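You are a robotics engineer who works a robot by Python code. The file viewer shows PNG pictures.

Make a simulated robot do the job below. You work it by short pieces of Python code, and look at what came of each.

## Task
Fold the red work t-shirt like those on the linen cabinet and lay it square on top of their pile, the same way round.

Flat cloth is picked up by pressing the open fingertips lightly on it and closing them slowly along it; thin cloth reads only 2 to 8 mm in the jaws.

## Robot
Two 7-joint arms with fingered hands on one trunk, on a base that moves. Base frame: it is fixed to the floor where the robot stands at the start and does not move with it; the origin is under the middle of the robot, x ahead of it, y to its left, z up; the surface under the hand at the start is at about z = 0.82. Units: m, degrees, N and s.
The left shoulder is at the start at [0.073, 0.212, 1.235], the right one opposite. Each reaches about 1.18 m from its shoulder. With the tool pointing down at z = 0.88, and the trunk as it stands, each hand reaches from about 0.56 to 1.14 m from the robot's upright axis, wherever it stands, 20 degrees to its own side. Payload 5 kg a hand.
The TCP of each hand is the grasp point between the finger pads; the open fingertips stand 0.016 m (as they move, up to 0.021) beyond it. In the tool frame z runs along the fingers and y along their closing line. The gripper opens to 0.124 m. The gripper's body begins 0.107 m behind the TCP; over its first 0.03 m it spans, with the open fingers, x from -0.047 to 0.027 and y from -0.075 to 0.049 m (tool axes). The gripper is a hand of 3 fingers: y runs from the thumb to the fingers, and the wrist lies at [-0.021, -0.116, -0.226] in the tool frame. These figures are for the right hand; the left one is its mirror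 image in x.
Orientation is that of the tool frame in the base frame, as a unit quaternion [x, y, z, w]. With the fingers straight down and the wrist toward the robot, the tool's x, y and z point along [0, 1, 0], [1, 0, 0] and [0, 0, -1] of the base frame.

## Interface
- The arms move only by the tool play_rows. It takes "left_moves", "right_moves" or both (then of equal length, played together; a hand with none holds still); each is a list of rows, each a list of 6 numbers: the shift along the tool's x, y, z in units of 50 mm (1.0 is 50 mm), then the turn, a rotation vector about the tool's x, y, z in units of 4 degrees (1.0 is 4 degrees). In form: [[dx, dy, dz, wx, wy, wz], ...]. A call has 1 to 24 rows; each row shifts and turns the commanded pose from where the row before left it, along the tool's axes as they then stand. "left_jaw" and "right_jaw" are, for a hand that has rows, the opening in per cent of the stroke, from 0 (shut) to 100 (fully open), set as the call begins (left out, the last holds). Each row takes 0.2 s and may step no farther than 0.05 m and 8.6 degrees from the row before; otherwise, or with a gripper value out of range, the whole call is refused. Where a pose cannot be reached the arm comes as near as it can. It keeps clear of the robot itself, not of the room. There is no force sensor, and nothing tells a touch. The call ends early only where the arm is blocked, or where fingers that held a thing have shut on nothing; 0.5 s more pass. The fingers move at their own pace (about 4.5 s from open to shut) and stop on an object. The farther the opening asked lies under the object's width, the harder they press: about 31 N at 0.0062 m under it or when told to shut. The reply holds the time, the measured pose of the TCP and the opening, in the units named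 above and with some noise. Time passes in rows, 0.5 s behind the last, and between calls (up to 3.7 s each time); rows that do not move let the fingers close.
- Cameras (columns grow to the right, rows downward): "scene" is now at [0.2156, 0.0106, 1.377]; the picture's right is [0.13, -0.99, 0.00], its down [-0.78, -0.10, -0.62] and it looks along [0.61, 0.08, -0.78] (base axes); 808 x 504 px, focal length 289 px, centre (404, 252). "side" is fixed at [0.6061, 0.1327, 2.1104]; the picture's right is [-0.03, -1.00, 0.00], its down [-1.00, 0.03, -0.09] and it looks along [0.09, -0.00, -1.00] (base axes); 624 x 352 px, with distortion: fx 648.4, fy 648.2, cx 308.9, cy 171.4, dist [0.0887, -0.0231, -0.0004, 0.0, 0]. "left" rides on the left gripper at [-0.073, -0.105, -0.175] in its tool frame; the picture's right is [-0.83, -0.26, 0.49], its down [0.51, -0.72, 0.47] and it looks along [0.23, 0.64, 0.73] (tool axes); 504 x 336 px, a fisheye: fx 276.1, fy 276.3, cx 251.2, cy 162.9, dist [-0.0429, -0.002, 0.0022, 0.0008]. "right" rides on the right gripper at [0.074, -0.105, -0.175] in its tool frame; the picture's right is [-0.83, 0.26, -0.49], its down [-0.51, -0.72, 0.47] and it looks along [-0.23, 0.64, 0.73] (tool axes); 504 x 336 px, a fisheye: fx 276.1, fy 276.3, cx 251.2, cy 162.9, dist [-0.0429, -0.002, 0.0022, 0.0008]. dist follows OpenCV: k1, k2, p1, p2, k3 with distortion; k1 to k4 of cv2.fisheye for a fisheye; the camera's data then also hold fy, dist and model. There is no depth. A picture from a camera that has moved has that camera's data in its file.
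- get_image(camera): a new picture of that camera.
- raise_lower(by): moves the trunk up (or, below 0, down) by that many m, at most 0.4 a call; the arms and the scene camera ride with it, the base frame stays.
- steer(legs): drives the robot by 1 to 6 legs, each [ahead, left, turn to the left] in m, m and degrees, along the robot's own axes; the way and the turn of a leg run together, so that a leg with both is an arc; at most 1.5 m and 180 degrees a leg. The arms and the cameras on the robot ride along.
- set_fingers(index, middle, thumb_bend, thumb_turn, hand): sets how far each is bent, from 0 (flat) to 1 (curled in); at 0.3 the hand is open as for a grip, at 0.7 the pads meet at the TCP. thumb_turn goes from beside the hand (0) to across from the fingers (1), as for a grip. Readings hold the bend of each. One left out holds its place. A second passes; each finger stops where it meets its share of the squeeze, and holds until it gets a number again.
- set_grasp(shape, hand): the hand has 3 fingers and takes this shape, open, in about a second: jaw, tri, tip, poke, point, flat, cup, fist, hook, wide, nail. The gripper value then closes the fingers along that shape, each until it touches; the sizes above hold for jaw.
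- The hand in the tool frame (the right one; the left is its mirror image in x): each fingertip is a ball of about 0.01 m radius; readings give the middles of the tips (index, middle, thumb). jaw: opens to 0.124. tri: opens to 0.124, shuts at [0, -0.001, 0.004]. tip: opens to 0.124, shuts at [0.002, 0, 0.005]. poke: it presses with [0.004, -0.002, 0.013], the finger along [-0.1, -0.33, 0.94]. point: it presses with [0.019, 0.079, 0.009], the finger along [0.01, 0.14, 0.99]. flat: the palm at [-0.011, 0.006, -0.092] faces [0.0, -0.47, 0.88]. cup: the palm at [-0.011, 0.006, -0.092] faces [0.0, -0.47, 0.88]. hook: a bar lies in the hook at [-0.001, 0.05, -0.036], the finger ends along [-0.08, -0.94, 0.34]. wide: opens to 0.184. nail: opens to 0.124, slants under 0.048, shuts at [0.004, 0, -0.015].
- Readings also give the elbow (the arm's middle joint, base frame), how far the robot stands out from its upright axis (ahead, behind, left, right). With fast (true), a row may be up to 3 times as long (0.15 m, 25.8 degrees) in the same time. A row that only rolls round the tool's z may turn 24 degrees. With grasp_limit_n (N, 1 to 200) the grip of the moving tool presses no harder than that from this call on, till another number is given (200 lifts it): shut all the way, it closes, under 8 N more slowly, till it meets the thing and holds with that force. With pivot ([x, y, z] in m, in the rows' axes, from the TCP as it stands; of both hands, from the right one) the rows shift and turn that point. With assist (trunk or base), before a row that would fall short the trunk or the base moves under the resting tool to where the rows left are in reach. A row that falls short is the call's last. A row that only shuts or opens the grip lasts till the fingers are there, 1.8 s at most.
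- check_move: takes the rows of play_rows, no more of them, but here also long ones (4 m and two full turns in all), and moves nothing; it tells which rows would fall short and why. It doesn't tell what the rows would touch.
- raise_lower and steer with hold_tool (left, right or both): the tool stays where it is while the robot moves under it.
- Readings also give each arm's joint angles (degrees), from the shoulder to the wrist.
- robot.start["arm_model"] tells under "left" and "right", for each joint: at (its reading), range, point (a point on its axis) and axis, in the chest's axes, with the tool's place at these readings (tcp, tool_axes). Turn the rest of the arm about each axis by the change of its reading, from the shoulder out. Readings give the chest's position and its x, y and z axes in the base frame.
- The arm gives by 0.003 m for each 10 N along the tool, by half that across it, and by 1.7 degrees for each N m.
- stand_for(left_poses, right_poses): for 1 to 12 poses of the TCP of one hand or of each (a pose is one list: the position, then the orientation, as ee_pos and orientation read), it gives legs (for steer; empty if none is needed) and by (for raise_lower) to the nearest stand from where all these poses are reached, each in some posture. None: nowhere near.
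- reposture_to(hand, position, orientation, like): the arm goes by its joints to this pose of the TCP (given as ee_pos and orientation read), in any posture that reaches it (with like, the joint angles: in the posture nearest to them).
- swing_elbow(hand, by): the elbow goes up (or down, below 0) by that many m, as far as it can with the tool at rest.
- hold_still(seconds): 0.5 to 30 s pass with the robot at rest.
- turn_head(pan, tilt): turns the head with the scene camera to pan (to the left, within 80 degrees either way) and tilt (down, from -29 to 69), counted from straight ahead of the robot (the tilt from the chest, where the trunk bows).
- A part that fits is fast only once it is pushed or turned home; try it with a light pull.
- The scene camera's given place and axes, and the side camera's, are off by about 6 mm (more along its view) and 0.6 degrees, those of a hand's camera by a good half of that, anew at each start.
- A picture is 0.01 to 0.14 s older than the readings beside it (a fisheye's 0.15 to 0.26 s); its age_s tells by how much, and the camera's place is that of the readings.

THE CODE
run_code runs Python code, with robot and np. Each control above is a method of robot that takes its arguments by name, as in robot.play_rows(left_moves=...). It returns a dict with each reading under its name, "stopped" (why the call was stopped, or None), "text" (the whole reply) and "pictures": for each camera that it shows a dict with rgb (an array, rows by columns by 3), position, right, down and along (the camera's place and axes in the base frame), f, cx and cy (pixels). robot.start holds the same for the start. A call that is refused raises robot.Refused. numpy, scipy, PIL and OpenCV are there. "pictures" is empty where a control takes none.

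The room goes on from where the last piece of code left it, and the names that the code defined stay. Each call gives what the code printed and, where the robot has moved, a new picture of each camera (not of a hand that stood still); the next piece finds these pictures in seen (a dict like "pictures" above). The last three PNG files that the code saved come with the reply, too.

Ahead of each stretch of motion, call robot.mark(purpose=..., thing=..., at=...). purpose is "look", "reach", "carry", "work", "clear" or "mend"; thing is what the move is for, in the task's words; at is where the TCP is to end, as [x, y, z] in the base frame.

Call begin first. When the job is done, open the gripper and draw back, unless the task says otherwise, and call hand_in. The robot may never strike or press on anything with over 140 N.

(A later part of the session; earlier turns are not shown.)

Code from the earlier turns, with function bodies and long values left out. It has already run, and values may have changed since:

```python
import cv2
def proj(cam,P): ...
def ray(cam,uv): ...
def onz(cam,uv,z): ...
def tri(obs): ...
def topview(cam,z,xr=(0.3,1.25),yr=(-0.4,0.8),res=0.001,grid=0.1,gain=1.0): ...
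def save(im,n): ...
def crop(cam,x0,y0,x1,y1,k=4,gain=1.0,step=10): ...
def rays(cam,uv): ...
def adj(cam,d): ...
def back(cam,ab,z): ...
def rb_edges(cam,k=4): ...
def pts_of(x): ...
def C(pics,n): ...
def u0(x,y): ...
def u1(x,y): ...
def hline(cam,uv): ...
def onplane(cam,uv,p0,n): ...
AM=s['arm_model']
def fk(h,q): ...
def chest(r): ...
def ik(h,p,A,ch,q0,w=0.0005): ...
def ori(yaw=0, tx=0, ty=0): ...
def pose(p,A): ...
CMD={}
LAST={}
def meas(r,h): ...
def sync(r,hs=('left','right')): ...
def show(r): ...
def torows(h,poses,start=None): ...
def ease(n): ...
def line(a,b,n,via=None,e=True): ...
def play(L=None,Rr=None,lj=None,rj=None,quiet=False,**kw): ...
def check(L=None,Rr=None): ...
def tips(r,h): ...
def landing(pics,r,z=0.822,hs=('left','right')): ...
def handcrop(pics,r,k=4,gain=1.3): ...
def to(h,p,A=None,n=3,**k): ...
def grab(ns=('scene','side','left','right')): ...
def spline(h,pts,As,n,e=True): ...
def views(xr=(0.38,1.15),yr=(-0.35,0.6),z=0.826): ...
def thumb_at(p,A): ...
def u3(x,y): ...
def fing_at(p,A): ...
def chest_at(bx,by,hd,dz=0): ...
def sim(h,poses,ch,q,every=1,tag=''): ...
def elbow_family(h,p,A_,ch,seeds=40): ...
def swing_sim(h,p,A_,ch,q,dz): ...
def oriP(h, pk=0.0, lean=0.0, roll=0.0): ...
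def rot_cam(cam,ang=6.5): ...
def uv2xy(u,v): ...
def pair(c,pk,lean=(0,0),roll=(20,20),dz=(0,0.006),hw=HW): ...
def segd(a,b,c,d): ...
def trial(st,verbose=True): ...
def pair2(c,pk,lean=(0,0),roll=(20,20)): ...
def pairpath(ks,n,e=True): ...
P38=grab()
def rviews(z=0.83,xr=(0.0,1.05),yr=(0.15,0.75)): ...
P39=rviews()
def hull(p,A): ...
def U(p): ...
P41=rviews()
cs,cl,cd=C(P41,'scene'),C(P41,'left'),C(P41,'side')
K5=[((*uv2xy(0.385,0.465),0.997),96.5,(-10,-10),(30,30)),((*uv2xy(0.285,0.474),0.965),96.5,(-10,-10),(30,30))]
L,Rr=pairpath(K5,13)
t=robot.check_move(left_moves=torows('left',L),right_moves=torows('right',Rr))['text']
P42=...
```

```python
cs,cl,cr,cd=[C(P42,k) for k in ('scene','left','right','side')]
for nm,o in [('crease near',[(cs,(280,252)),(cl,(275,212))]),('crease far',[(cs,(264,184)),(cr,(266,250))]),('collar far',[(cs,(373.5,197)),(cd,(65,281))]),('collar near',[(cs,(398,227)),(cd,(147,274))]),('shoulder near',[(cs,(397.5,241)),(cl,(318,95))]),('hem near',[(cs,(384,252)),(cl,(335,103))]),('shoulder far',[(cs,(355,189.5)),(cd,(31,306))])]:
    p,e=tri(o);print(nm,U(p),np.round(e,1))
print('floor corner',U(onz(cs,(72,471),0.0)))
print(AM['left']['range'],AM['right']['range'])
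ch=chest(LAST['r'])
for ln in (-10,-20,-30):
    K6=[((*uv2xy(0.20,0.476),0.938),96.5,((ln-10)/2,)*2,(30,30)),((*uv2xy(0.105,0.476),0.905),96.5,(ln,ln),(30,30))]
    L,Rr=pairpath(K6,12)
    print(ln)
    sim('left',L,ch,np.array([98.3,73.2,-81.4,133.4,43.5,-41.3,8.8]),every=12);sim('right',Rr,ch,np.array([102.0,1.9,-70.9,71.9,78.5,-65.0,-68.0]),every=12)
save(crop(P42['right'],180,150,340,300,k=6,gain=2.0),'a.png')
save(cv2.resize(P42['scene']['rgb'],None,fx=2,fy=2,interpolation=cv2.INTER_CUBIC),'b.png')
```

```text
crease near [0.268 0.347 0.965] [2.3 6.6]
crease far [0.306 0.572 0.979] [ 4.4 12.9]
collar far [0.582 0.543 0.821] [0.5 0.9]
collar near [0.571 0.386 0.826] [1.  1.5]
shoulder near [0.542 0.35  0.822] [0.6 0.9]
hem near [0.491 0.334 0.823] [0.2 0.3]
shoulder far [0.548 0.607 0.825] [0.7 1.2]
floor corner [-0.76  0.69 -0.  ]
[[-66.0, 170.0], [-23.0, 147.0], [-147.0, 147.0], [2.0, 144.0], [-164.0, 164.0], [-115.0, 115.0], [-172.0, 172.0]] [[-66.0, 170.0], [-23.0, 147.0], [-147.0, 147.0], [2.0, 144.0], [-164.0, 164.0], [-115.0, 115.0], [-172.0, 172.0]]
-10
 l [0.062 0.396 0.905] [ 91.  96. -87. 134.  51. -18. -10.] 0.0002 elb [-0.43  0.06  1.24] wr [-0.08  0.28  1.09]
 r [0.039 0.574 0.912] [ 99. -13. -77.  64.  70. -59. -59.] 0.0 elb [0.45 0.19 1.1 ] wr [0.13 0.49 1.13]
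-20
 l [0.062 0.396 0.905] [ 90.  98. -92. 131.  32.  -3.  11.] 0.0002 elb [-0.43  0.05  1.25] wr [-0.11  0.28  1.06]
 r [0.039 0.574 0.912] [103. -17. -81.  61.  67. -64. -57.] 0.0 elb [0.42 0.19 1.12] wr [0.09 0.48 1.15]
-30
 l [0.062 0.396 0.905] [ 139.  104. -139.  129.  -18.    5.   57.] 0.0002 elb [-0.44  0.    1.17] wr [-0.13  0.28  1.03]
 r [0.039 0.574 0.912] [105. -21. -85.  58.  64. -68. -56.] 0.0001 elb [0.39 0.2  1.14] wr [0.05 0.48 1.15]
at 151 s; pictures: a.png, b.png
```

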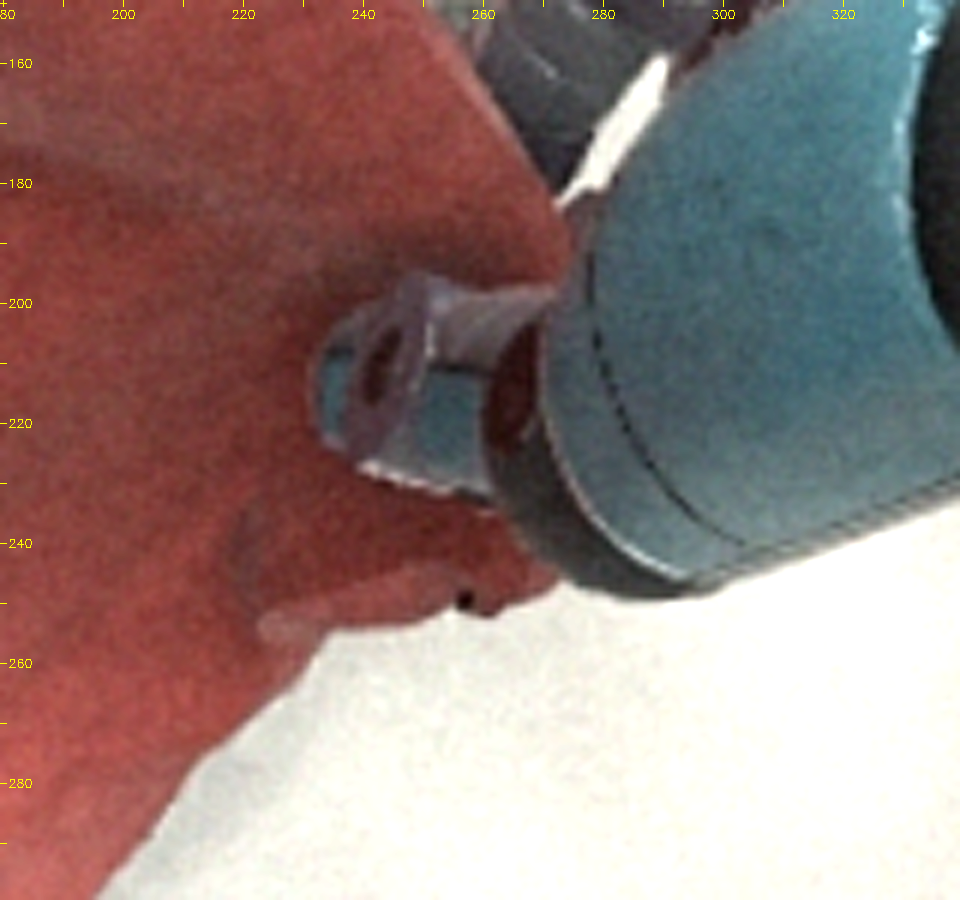

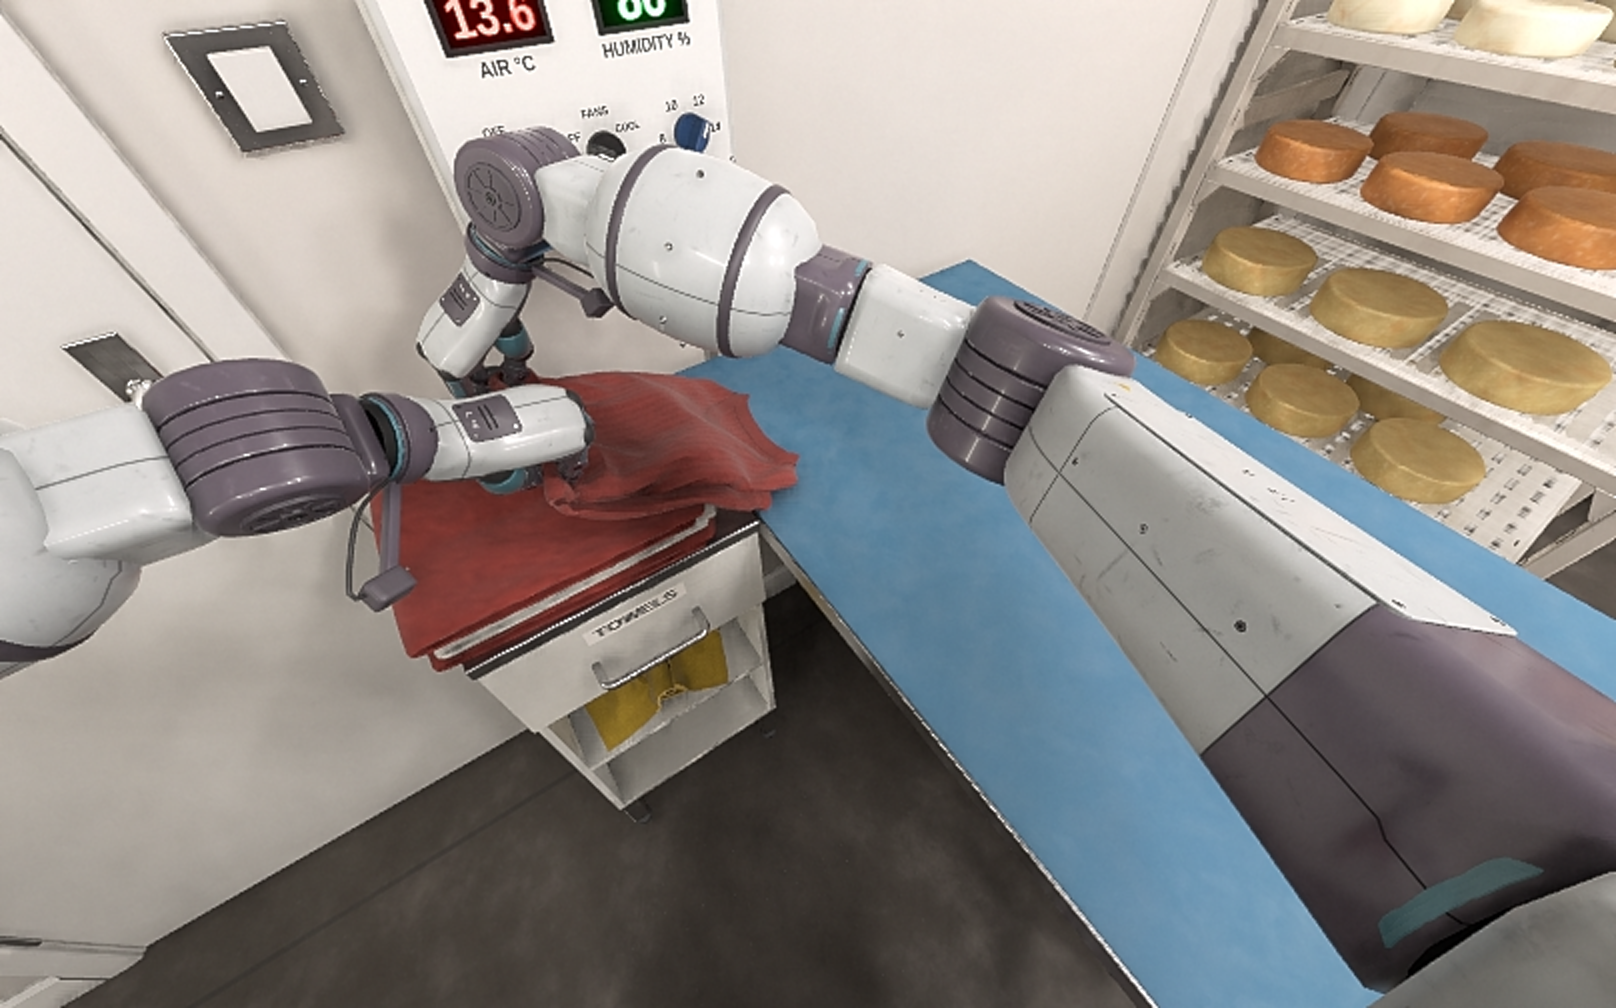

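```python
Q=np.array([[-0.5,0.05,1.24],[-0.75,0.05,1.24],[-0.5,0.05,0.8]])
hits=[]
for i in range(43):
    P=globals().get('P%d'%i)
    if not isinstance(P,dict): continue
    for k in ('scene','left','right'):
        if k not in P: continue
        c=C(P,k);h,w=c['rgb'].shape[:2]
        ok=[]
        for q in Q:
            d=(q-c['position'])@c['along']
            if d>0.05:
                uv=np.ravel(proj(c,q));ok.append(bool(0<uv[0]<w and 0<uv[1]<h))
            else: ok.append(False)
        if any(ok): hits.append((i,k,ok))
print(hits)
```

```text
[]
at 151 s; pictures: none, as the robot has not moved
```

```python
robot.mark(purpose='look',thing='pile on the linen cabinet',at=[float(x) for x in CMD['left'][0]])
r=robot.turn_head(pan=48,tilt=38);LAST['r']=r;show(r)
P43=grab()
c=C(P43,'scene');im=cv2.resize(c['rgb'],None,fx=2,fy=2,interpolation=cv2.INTER_CUBIC)
for q in [[-0.43,0.05,1.24],[-0.43,0.05,0.0],[-0.83,0.05,1.24],[-0.83,0.05,0]]:
    uv=np.ravel(proj(c,np.array(q)));cv2.circle(im,(int(uv[0]*2),int(uv[1]*2)),8,(0,255,0),2);print(uv)
save(im,'a.png')
```

```text
t 152.8 stopped None base [0.1908, -0.2584, 67.5] chest [0.209, -0.2063, 1.2431] out [0.82, 0.26, 0.74, 0.29]
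left [0.242  0.4147 0.966 ] err mm [0.8 0.7 1. ] deg [-0.4  0.1 -0.3] gap 0.0 bend [0.71, 0.72, 0.62, 1.0] elbow [-0.329, 0.216, 1.1819]
   tips [[-0.0086, -0.002, 0.0031], [0.0164, 0.0009, 0.004], [0.0048, -0.0239, 0.0026]] q [98.3, 73.2, -81.4, 133.5, 43.6, -41.4, 8.8]
right [0.217  0.592  0.9717] err mm [-0.8 -0.5 -0.3] deg [-0.1 -0.   0.2] gap 0.0035 bend [0.62, 0.7, 0.7, 1.0] elbow [0.5728, 0.1641, 1.1159]
   tips [[0.0074, 0.0245, 0.0046], [-0.0162, 0.0091, 0.0062], [0.0069, -0.0005, 0.0014]] q [101.9, 1.9, -70.8, 71.8, 78.5, -65.0, -68.0]
[ 19.02249053 185.3915573 ]
[273.34722909 475.03967339]
[-76.90983051 146.30321594]
[206.53544975 427.97061779]
at 153 s; pictures: scene, side, a.png
```

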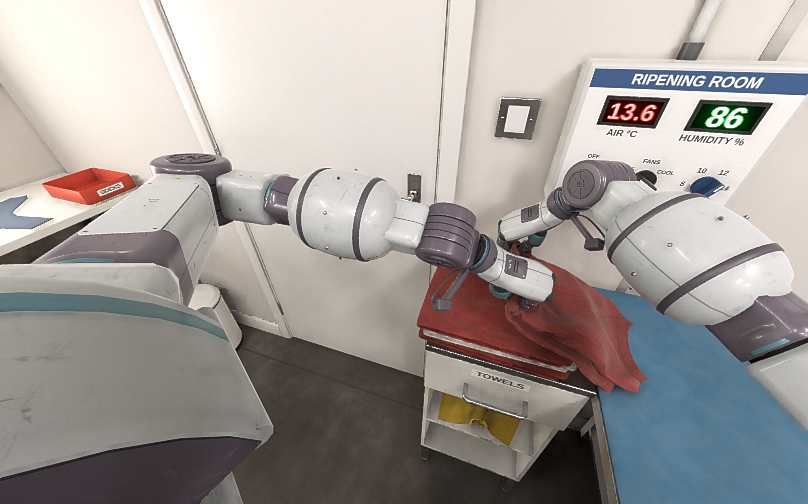

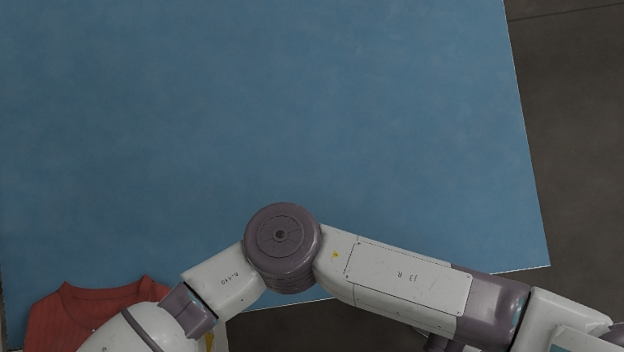

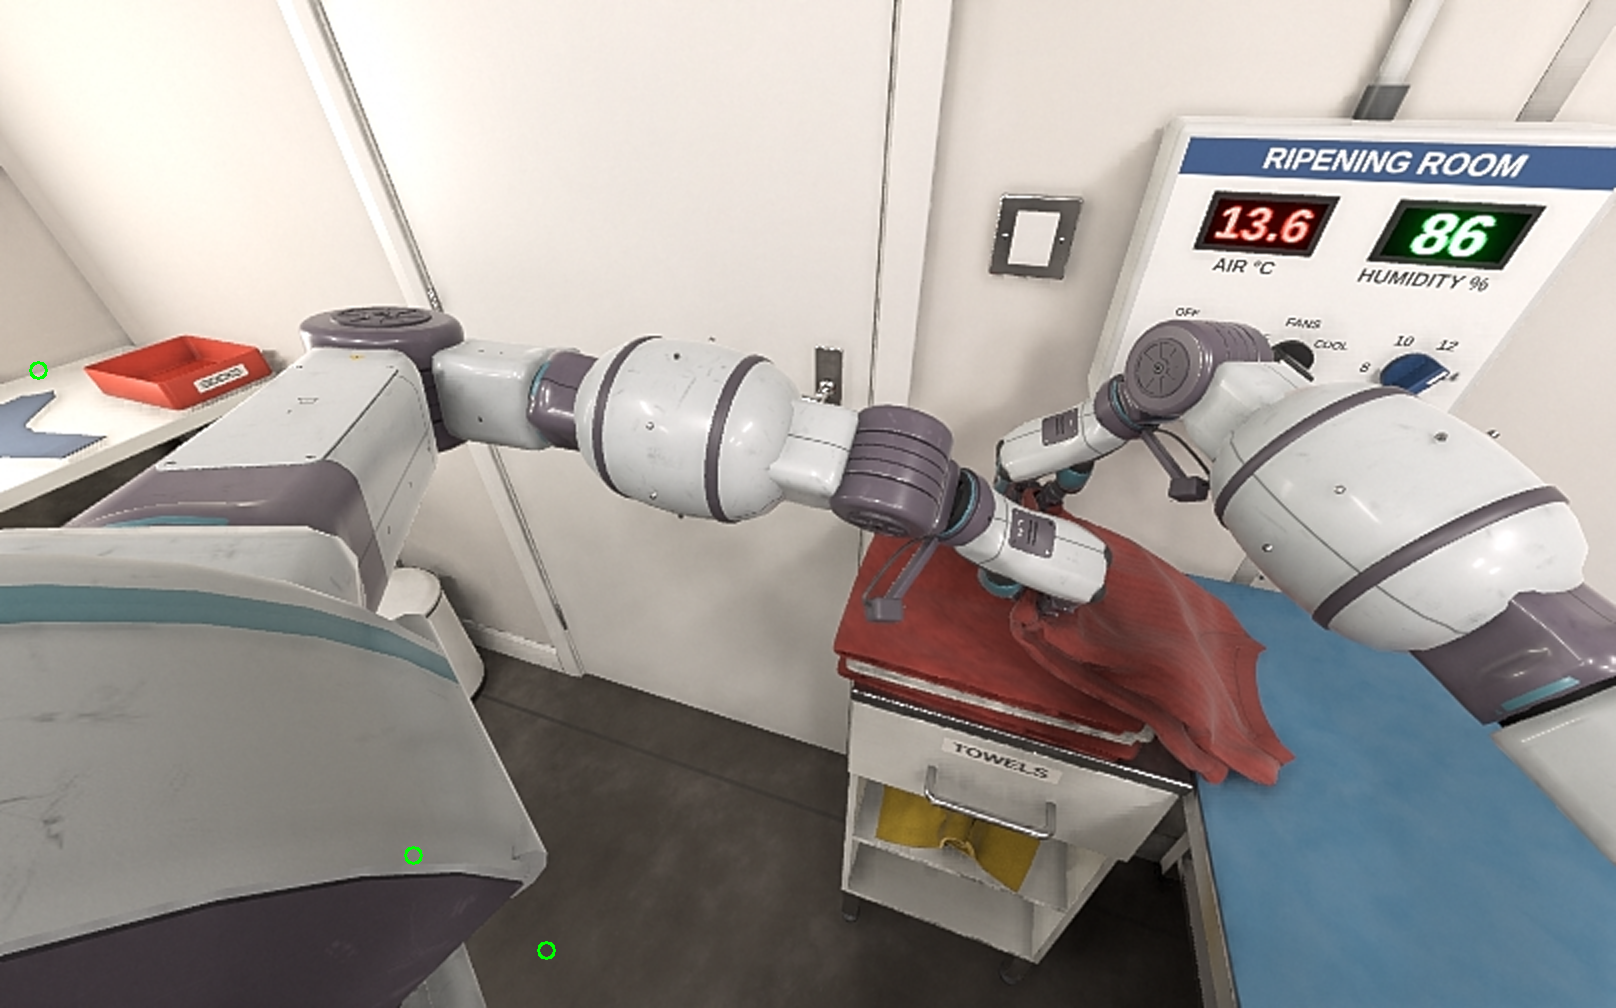

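```python
K6=[((*uv2xy(0.205,0.474),0.938),96.5,(-13,-13),(27,27)),((*uv2xy(0.128,0.474),0.912),96.5,(-16,-16),(23,23))]
L,Rr=pairpath(K6,11)
ch=chest(LAST['r'])
sim('left',L,ch,np.array([98.3,73.2,-81.4,133.4,43.5,-41.3,8.8]),every=4);sim('right',Rr,ch,np.array([102.0,1.9,-70.9,71.9,78.5,-65.0,-68.0]),every=4)
t=robot.check_move(left_moves=torows('left',L),right_moves=torows('right',Rr))['text'];print(t)
def pileviews(z=0.885):
    P=grab()
    save(topview(rot_cam(C(P,'scene')),z,xr=(0,0.6),yr=(0.22,0.72),res=0.0006,gain=1.4,grid=0.05),'a.png')
    save(crop(P['scene'],400,210,660,410,k=5,gain=1.3),'b.png')
    save(np.hstack([np.clip(cv2.resize(P[k]['rgb'],None,fx=1.8,fy=1.8,interpolation=cv2.INTER_CUBIC)*1.4,0,255).astype(np.uint8) for k in ('left','right')]),'c.png')
    return P
if 'every row is in reach' in t:
    robot.mark(purpose='carry',thing='red work t-shirt',at=[float(x) for x in L[-1][0]])
    r=play(L,Rr)
    P44=pileviews()
```

```text
l [0.189 0.408 0.947] [ 96.  81. -83. 134.  46. -32.   5.] 0.0001 elb [-0.37  0.17  1.2 ] wr [0.04 0.3  1.13]
 l [0.119 0.4   0.923] [ 94.  91. -86. 132.  60. -19. -11.] 0.0002 elb [-0.41  0.1   1.22] wr [-0.04  0.31  1.1 ]
 l [0.085 0.396 0.912] [ 91.  95. -87. 130.  79. -14. -30.] 0.0002 elb [-0.42  0.08  1.24] wr [-0.08  0.31  1.09]
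 r [0.165 0.586 0.954] [102.  -3. -73.  69.  76. -65. -64.] 0.0 elb [0.53 0.18 1.12] wr [0.24 0.51 1.18]
 r [0.096 0.579 0.93 ] [103. -11. -76.  63.  74. -66. -60.] 0.0001 elb [0.47 0.19 1.12] wr [0.16 0.51 1.17]
 r [0.062 0.575 0.919] [103. -16. -78.  58.  74. -67. -59.] 0.0001 elb [0.43 0.2  1.13] wr [0.12 0.51 1.16]
every row is in reach
left fingertips at the last pose, as now bent (base frame): [[0.086, 0.39, 0.906], [0.084, 0.413, 0.916], [0.062, 0.4, 0.906]]
right fingertips at the last pose, as now bent (base frame): [[0.04, 0.566, 0.905], [0.05, 0.59, 0.917], [0.063, 0.569, 0.914]]
t 155.4 stopped None base [0.1907, -0.2584, 67.5] chest [0.2088, -0.2066, 1.2437] out [0.75, 0.26, 0.77, 0.29]
left [0.0855 0.3973 0.9131] err mm [0.3 1.1 1.1] deg [-0.1  0.3 -0.1] gap 0.0 bend [0.71, 0.72, 0.62, 1.0] elbow [-0.422, 0.0772, 1.237]
   tips [[-0.0086, -0.002, 0.0031], [0.0164, 0.0009, 0.004], [0.0048, -0.0239, 0.0026]] q [90.3, 94.4, -85.5, 130.2, 79.6, -14.6, -30.2]
right [0.0611 0.5738 0.9194] err mm [-0.7 -0.9  0.4] deg [ 0.1 -0.   0.1] gap 0.0035 bend [0.62, 0.7, 0.7, 1.0] elbow [0.4369, 0.2019, 1.1631]
   tips [[0.0074, 0.0245, 0.0046], [-0.0162, 0.0091, 0.0062], [0.0069, -0.0005, 0.0014]] q [108.3, -15.0, -86.5, 58.2, 83.0, -61.2, -57.9]
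at 156 s; pictures: scene, right, left, side, a.png, b.png, c.png
```

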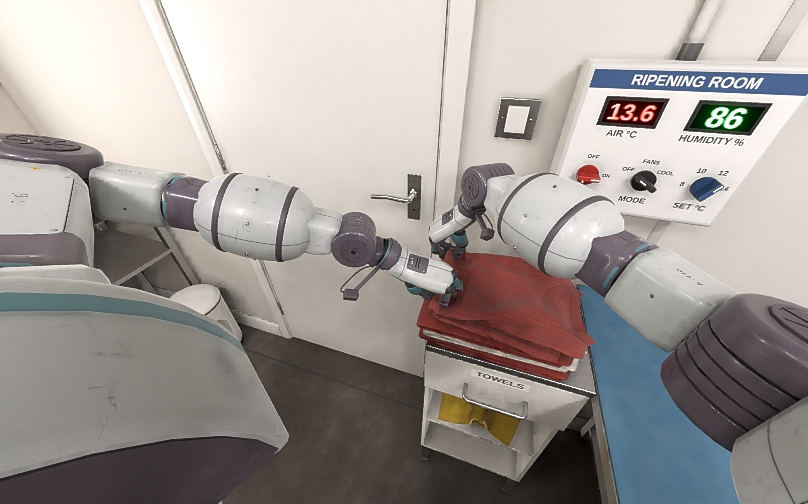

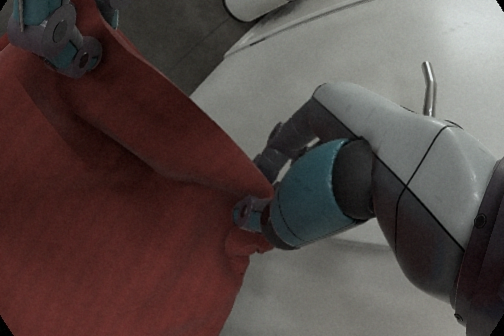

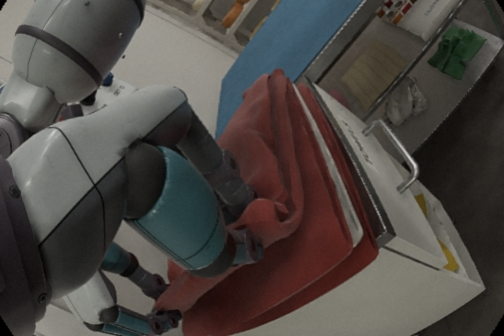

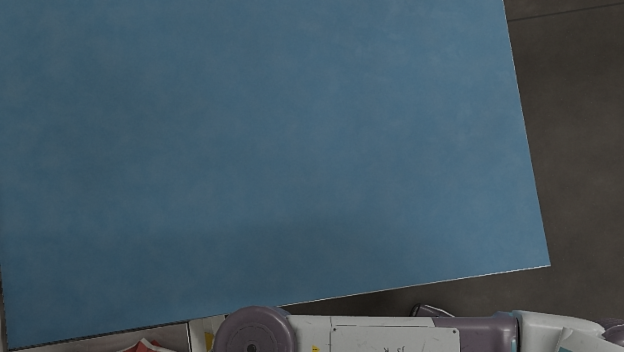

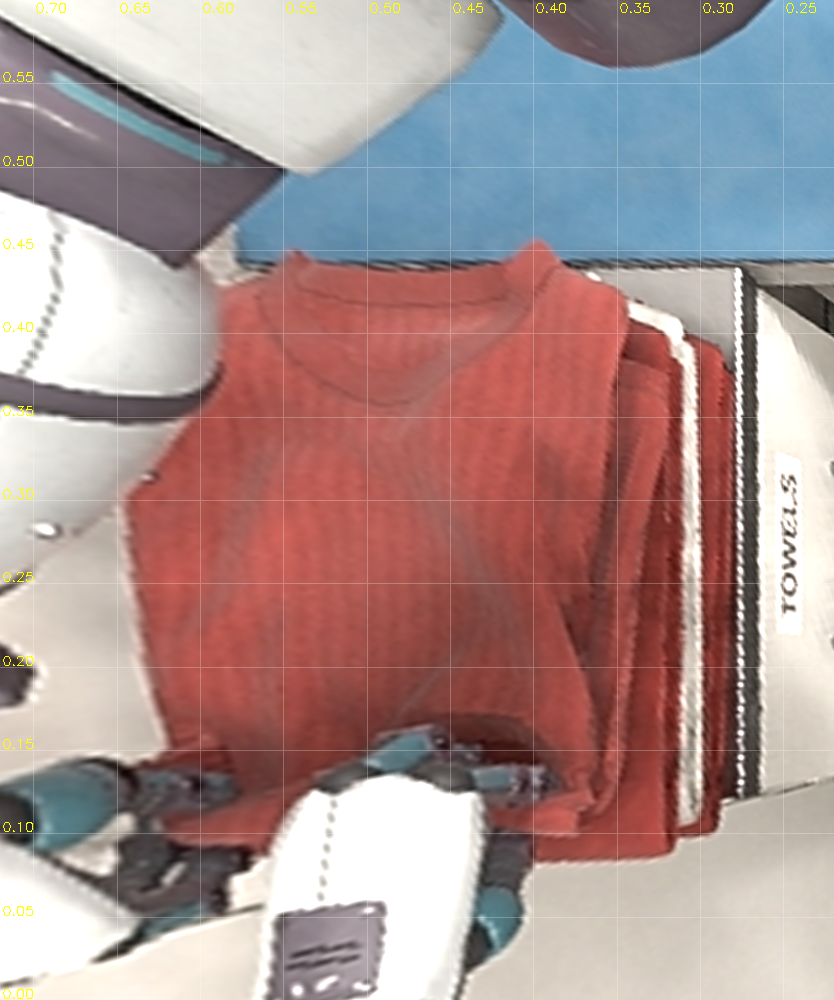

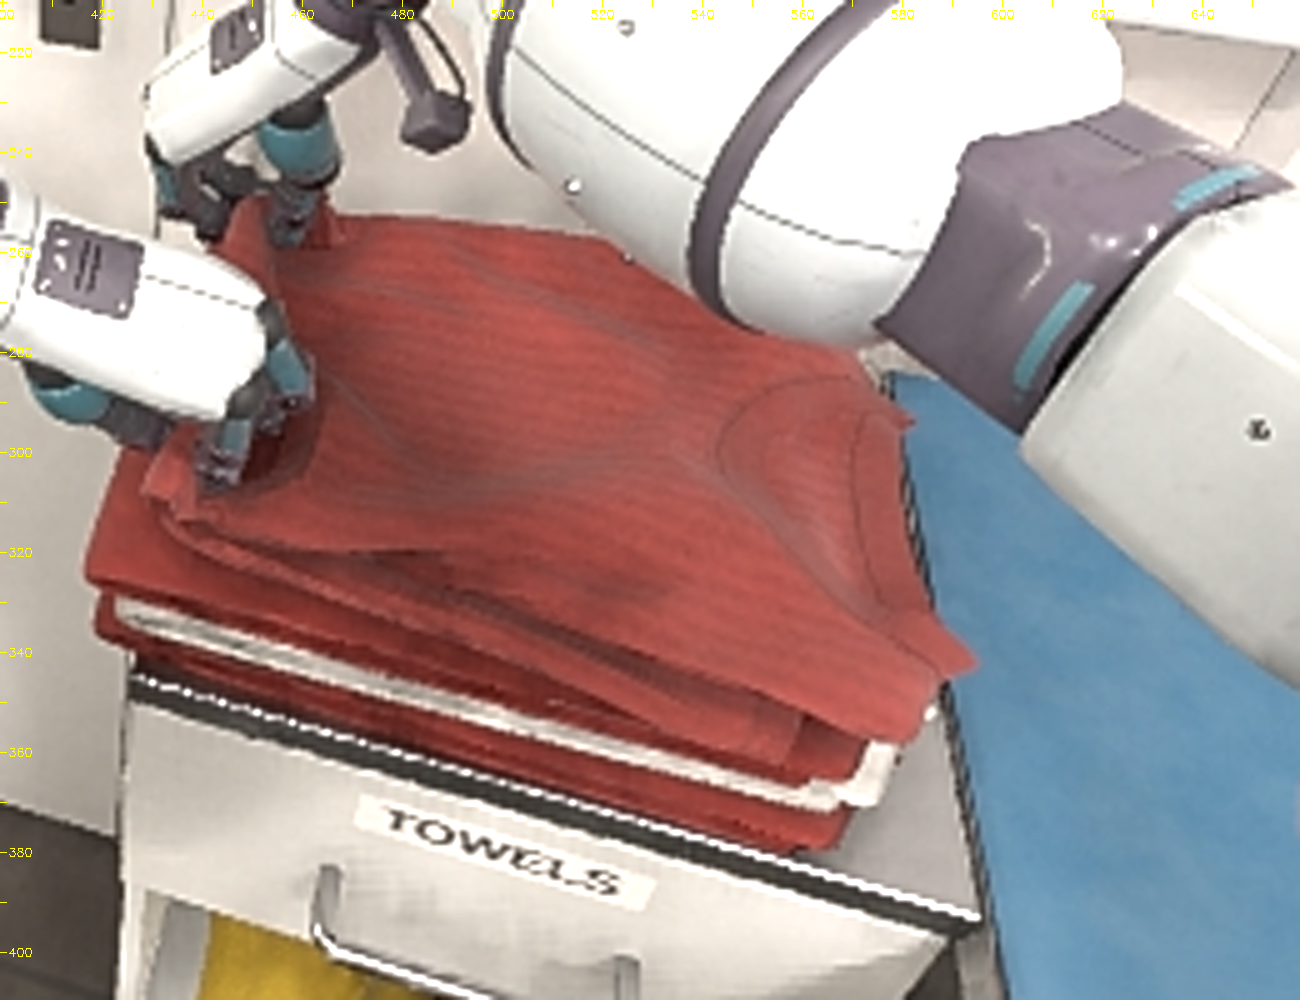

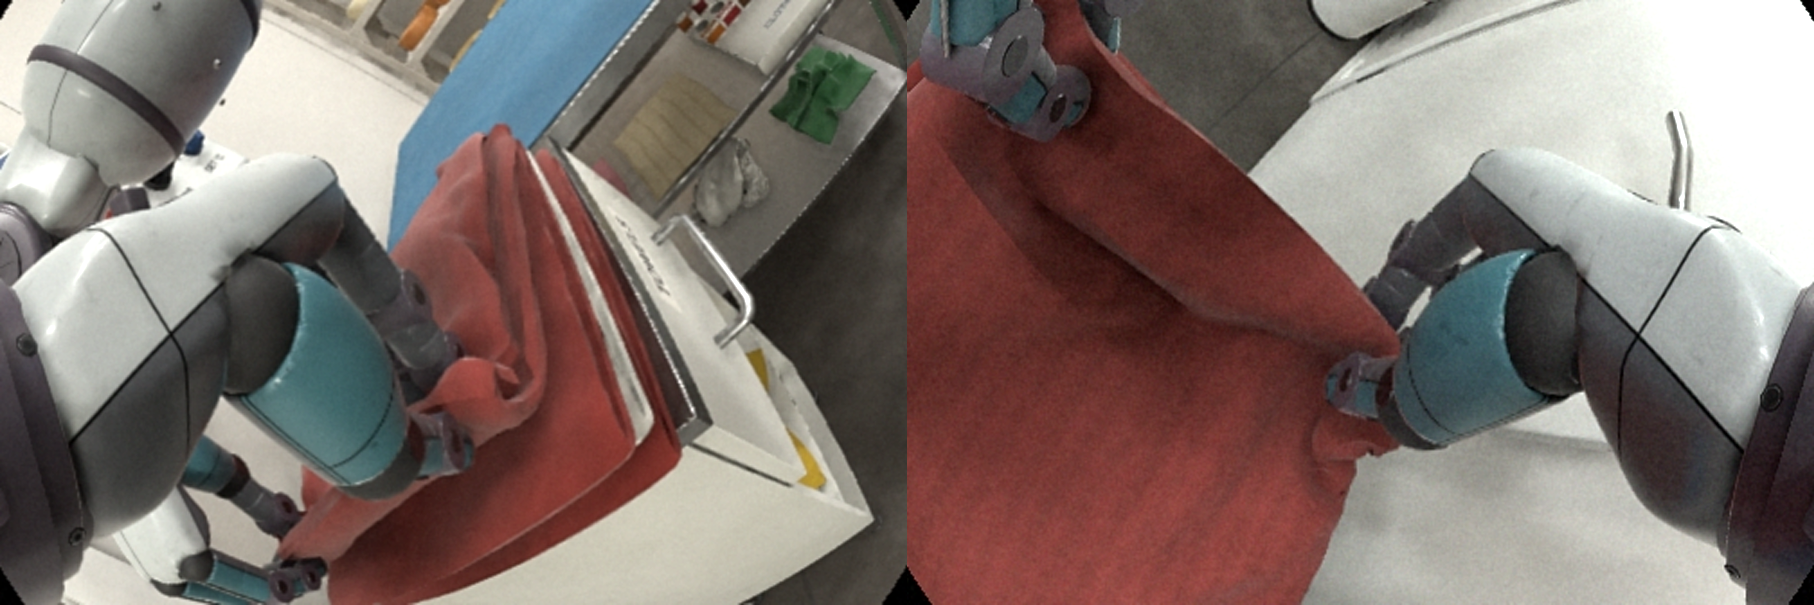

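```python
cs,cl,cr,cd=[C(P44,k) for k in ('scene','left','right','side')]
save(crop(P44['side'],40,300,220,352,k=7,gain=2.2),'a.png')
save(crop(P44['left'],150,50,400,336,k=4,gain=1.8),'b.png')
save(crop(P44['scene'],410,235,610,385,k=7,gain=1.35),'c.png')
for nm,o in [('collar near',[(cs,(594.5,342)),(cd,(143,339))]),('collar near L',[(cs,(594.5,342)),(cl,(279,70))]),('pile near corner',[(cs,(417,325)),(cl,(352,247))]),('crease near',[(cs,(431,309)),(cl,(283,210))])]:
    p,e=tri(o);print(nm,U(p),np.round(e,1))
print('far tip',U(onz(cs,(582,293.5),0.875)),'hem corner',U(onz(cs,(558,362),0.868)),'shoulder',U(onz(cs,(581,358),0.872)))
for z in (0.87,0.885,0.9): print('far edge',z,[U(onz(cs,q,z)) for q in [(467,252),(495,254),(520,257.5)]])
c41=C(P41,'scene')
print('pile (P41): far corner',U(onz(c41,(191,240),0.862)),'near corner',U(onz(c41,(205,328),0.862)),'far shoulder',U(onz(c41,(309,194),0.862)),'near tip',U(onz(c41,(358,237),0.862)))
```

```text
collar near [0.457 0.392 0.886] [2.1 2.1]
collar near L [0.445 0.363 0.884] [12.8 14.7]
pile near corner [0.085 0.333 0.866] [0.1 0.3]
crease near [0.112 0.35  0.912] [0.2 0.7]
far tip [0.454 0.555 0.875] hem corner [0.386 0.335 0.868] shoulder [0.429 0.357 0.872]
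far edge 0.87 [array([0.15 , 0.641, 0.87 ]), array([0.231, 0.658, 0.87 ]), array([0.303, 0.664, 0.87 ])]
far edge 0.885 [array([0.151, 0.621, 0.885]), array([0.23 , 0.637, 0.885]), array([0.3  , 0.644, 0.885])]
far edge 0.9 [array([0.153, 0.601, 0.9  ]), array([0.23 , 0.617, 0.9  ]), array([0.297, 0.623, 0.9  ])]
pile (P41): far corner [0.097 0.611 0.862] near corner [0.081 0.336 0.862] far shoulder [0.411 0.617 0.862] near tip [0.447 0.385 0.862]
at 156 s; pictures: a.png, b.png, c.png
```

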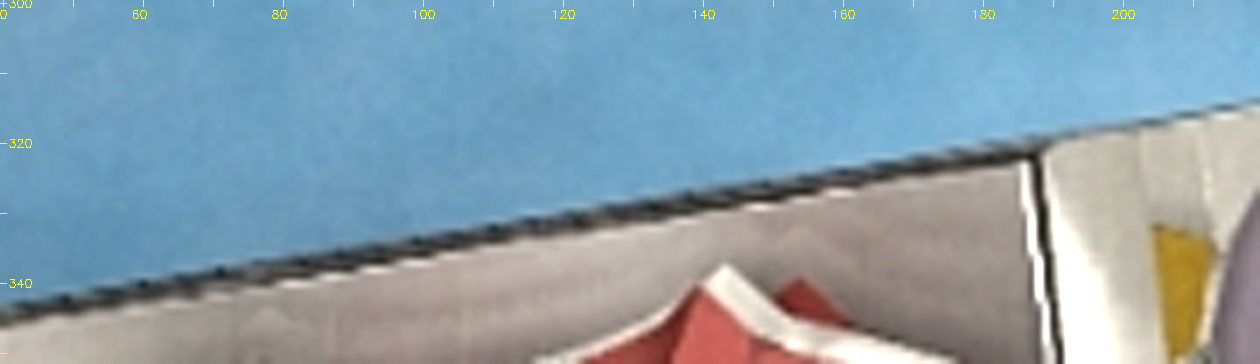

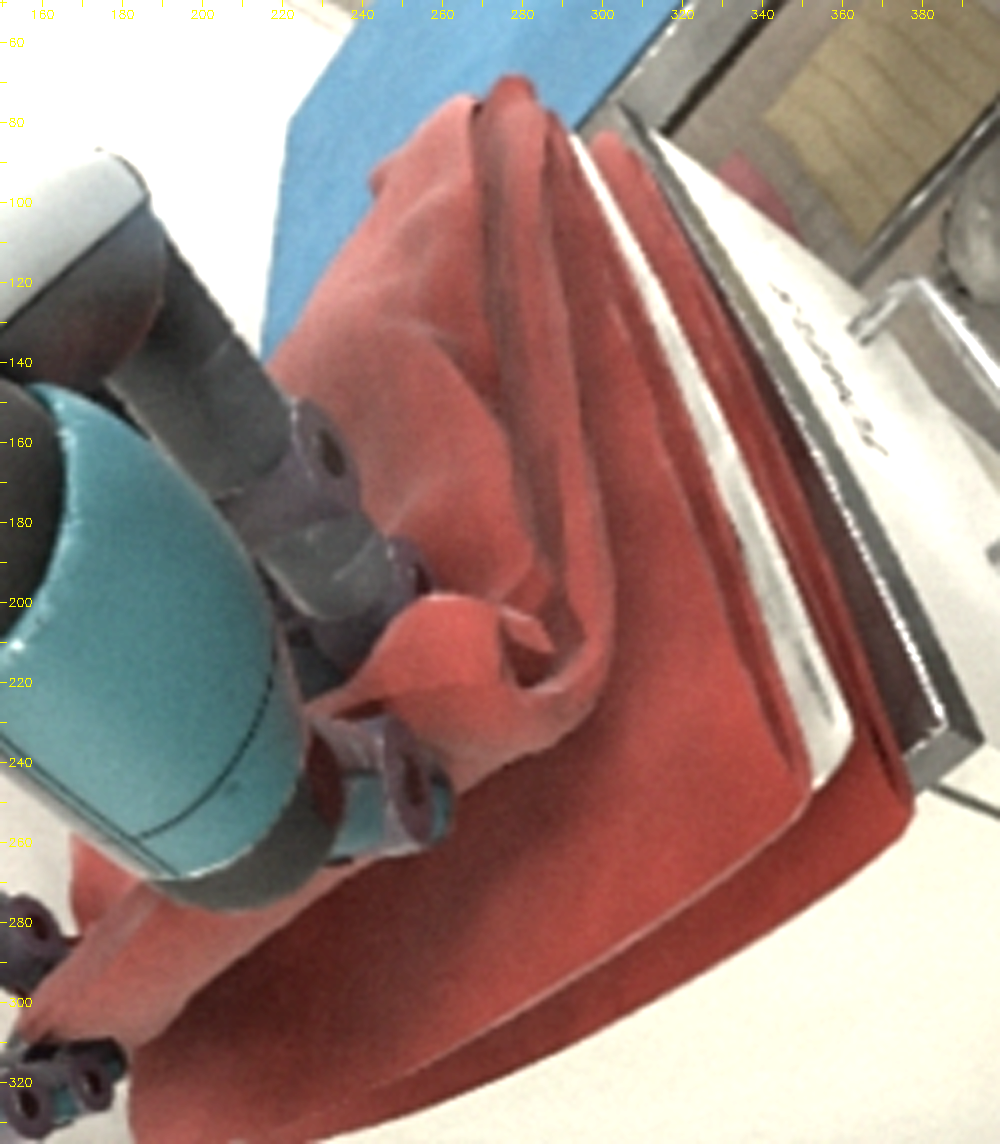

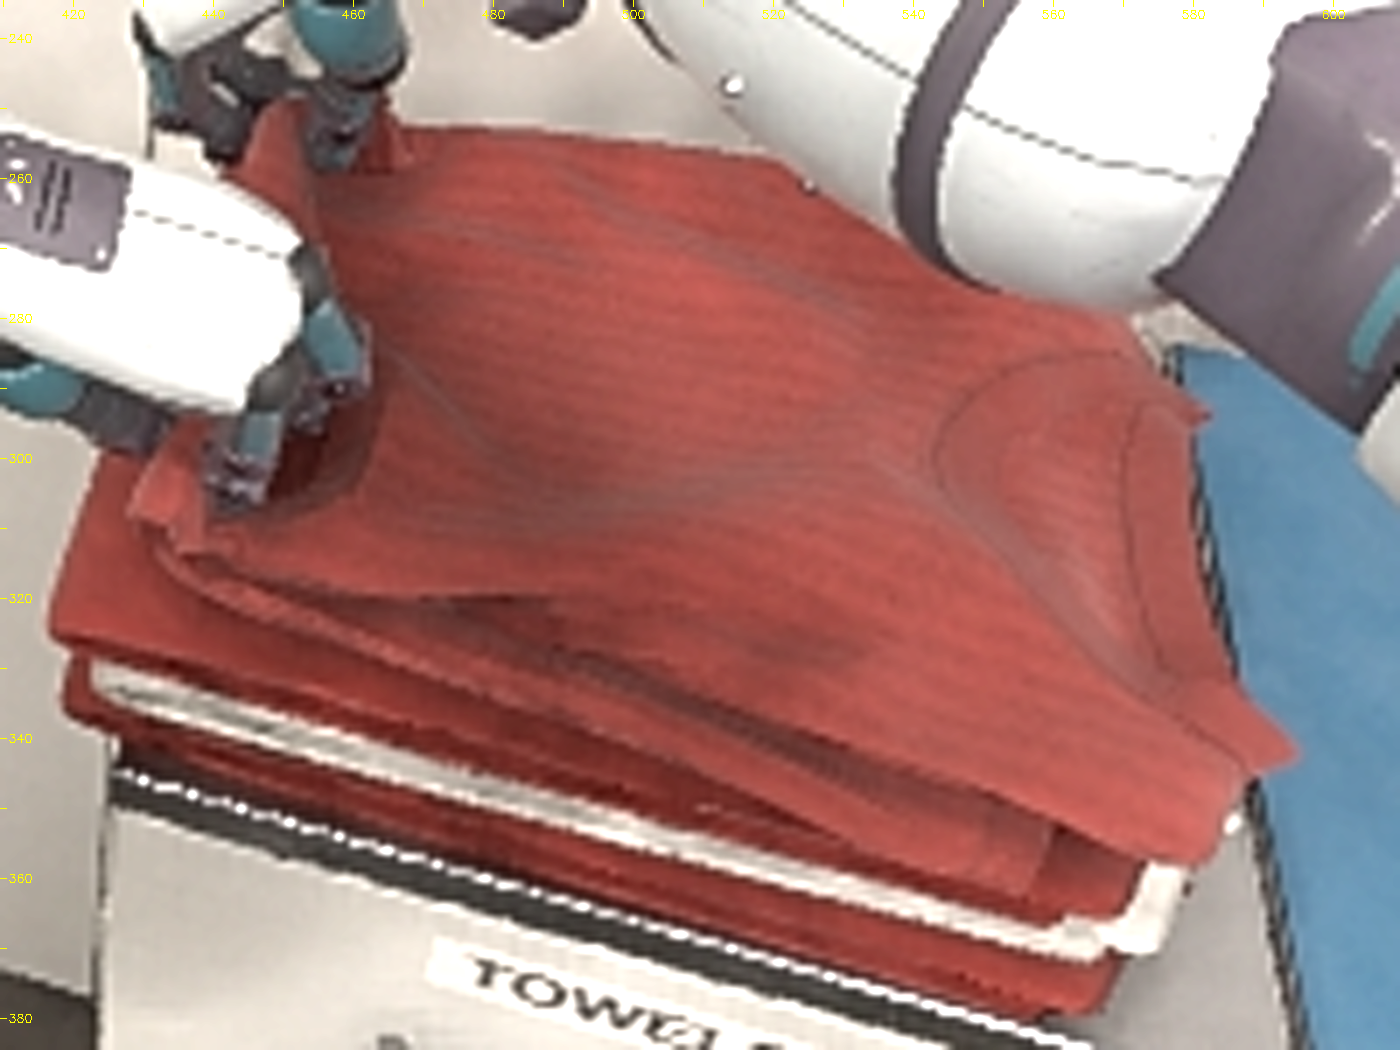

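```python
ch=chest(LAST['r'])
qL=np.array([90.3,94.4,-85.5,130.2,79.6,-14.6,-30.2]);qR=np.array([108.3,-15.0,-86.5,58.2,83.0,-61.2,-57.9])
bak=dict(CMD)
KA=[((*uv2xy(0.122,0.470),0.902),95.5,(-16,-16),(23,23))]
LA,RA=pairpath(KA,3)
CMD['left'],CMD['right']=LA[-1],RA[-1]
us=[0.122,0.121,0.118,0.114,0.110,0.106,0.102,0.098,0.094,0.090,0.087,0.084,0.081,0.078,0.076,0.074,0.073]
zs=[0.902,0.902,0.902,0.903,0.904,0.905,0.906,0.907,0.909,0.912,0.920,0.934,0.952,0.972,0.990,1.003,1.008]
vs=[0.470]*11+[0.469,0.467,0.464,0.461,0.459,0.458]
ps=[pair2((*uv2xy(u,v),z),95.5,(-16,-16),(23,23)) for u,v,z in zip(us,vs,zs)]
LB=[p[0] for p in ps];RB=[p[1] for p in ps]
CMD.update(bak)
sim('left',LA+LB,ch,qL,every=4);sim('right',RA+RB,ch,qR,every=4)
t=robot.check_move(left_moves=torows('left',LA+LB),right_moves=torows('right',RA+RB))['text'];print(t)
```

```text
l [0.078 0.391 0.902] [ 89.  95. -86. 130.  85. -13. -38.] 0.0002 elb [-0.42  0.07  1.24] wr [-0.09  0.31  1.08]
 l [0.066 0.39  0.904] [ 89.  97. -87. 130.  93. -12. -45.] 0.0002 elb [-0.43  0.06  1.25] wr [-0.1   0.31  1.08]
 l [0.05  0.388 0.909] [ 90.  99. -88. 130. 102. -13. -55.] 0.0002 elb [-0.43  0.05  1.25] wr [-0.11  0.3   1.08]
 l [0.038 0.384 0.952] [ 94. 102. -85. 131. 108. -18. -58.] 0.0002 elb [-0.44  0.02  1.26] wr [-0.13  0.3   1.13]
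 l [0.031 0.374 1.008] [ 97. 106. -81. 134. 111. -24. -56.] 0.0002 elb [-0.45 -0.01  1.27] wr [-0.13  0.29  1.18]
 r [0.058 0.57  0.909] [108. -15. -87.  59.  82. -60. -56.] 0.0 elb [0.44 0.2  1.16] wr [0.12 0.51 1.15]
 r [0.046 0.569 0.911] [108. -16. -87.  58.  82. -60. -55.] 0.0001 elb [0.43 0.2  1.16] wr [0.1  0.51 1.15]
 r [0.03  0.567 0.916] [108. -18. -87.  57.  82. -61. -55.] 0.0001 elb [0.41 0.2  1.16] wr [0.09 0.5  1.16]
 r [0.017 0.563 0.959] [111. -19. -86.  57.  83. -63. -53.] 0.0 elb [0.41 0.21 1.19] wr [0.08 0.5  1.2 ]
 r [0.011 0.553 1.015] [115. -19. -83.  59.  84. -66. -51.] 0.0001 elb [0.41 0.21 1.22] wr [0.07 0.49 1.25]
every row is in reach
left fingertips at the last pose, as now bent (base frame): [[0.032, 0.368, 1.002], [0.03, 0.391, 1.012], [0.008, 0.378, 1.002]]
right fingertips at the last pose, as now bent (base frame): [[-0.011, 0.544, 1.001], [-0.001, 0.568, 1.013], [0.011, 0.547, 1.01]]
at 156 s; pictures: scene, side
```

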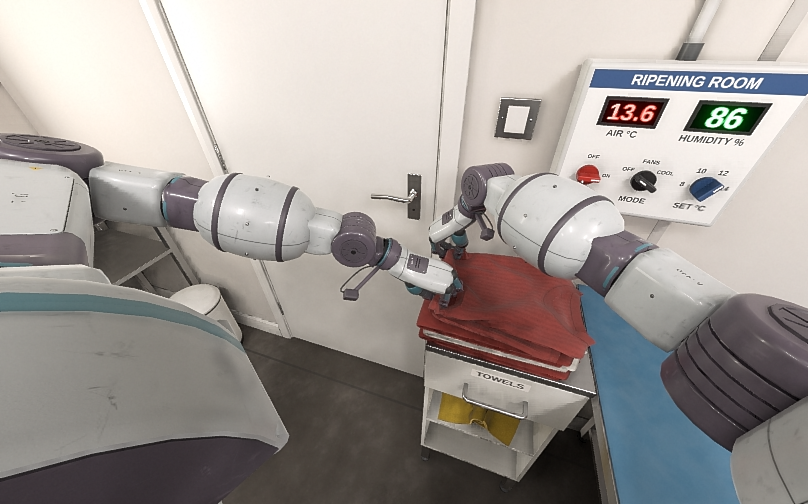

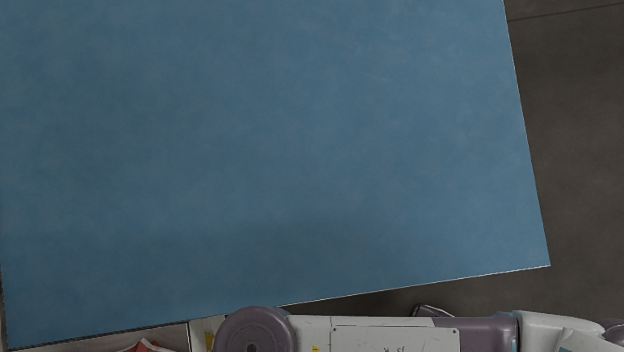

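```python
robot.mark(purpose='carry',thing='red work t-shirt',at=[float(x) for x in LA[-1][0]])
r=play(LA,RA,quiet=True)
robot.mark(purpose='clear',thing='red work t-shirt',at=[float(x) for x in LB[-1][0]])
r=play(LB[:10],RB[:10],lj=45,rj=45)
P45=pileviews()
```

```text
t 159.9 stopped None base [0.1908, -0.2584, 67.5] chest [0.2087, -0.2069, 1.2437] out [0.74, 0.26, 0.77, 0.3]
left [0.0468 0.389  0.9135] err mm [0.5 1.3 1.5] deg [ 0.3 -0.1 -0.2] gap 0.0556 bend [0.52, 0.52, 0.53, 1.0] elbow [-0.434, 0.043, 1.2552]
   tips [[-0.0074, 0.0366, 0.0049], [0.0148, 0.0377, 0.0047], [0.0, -0.0395, 0.0037]] q [90.3, 99.2, -87.0, 129.5, 105.8, -13.3, -58.4]
right [0.0253 0.566  0.9186] err mm [-0.8 -0.6 -0.4] deg [0.1 0.1 0.2] gap 0.056 bend [0.52, 0.52, 0.51, 1.0] elbow [0.4101, 0.203, 1.167]
   tips [[0.0077, 0.0382, 0.0044], [-0.0153, 0.038, 0.0043], [-0.0004, -0.0394, 0.0032]] q [108.7, -18.3, -87.6, 56.6, 82.4, -60.3, -55.0]
at 160 s; pictures: scene, right, left, side, a.png, b.png, c.png
```

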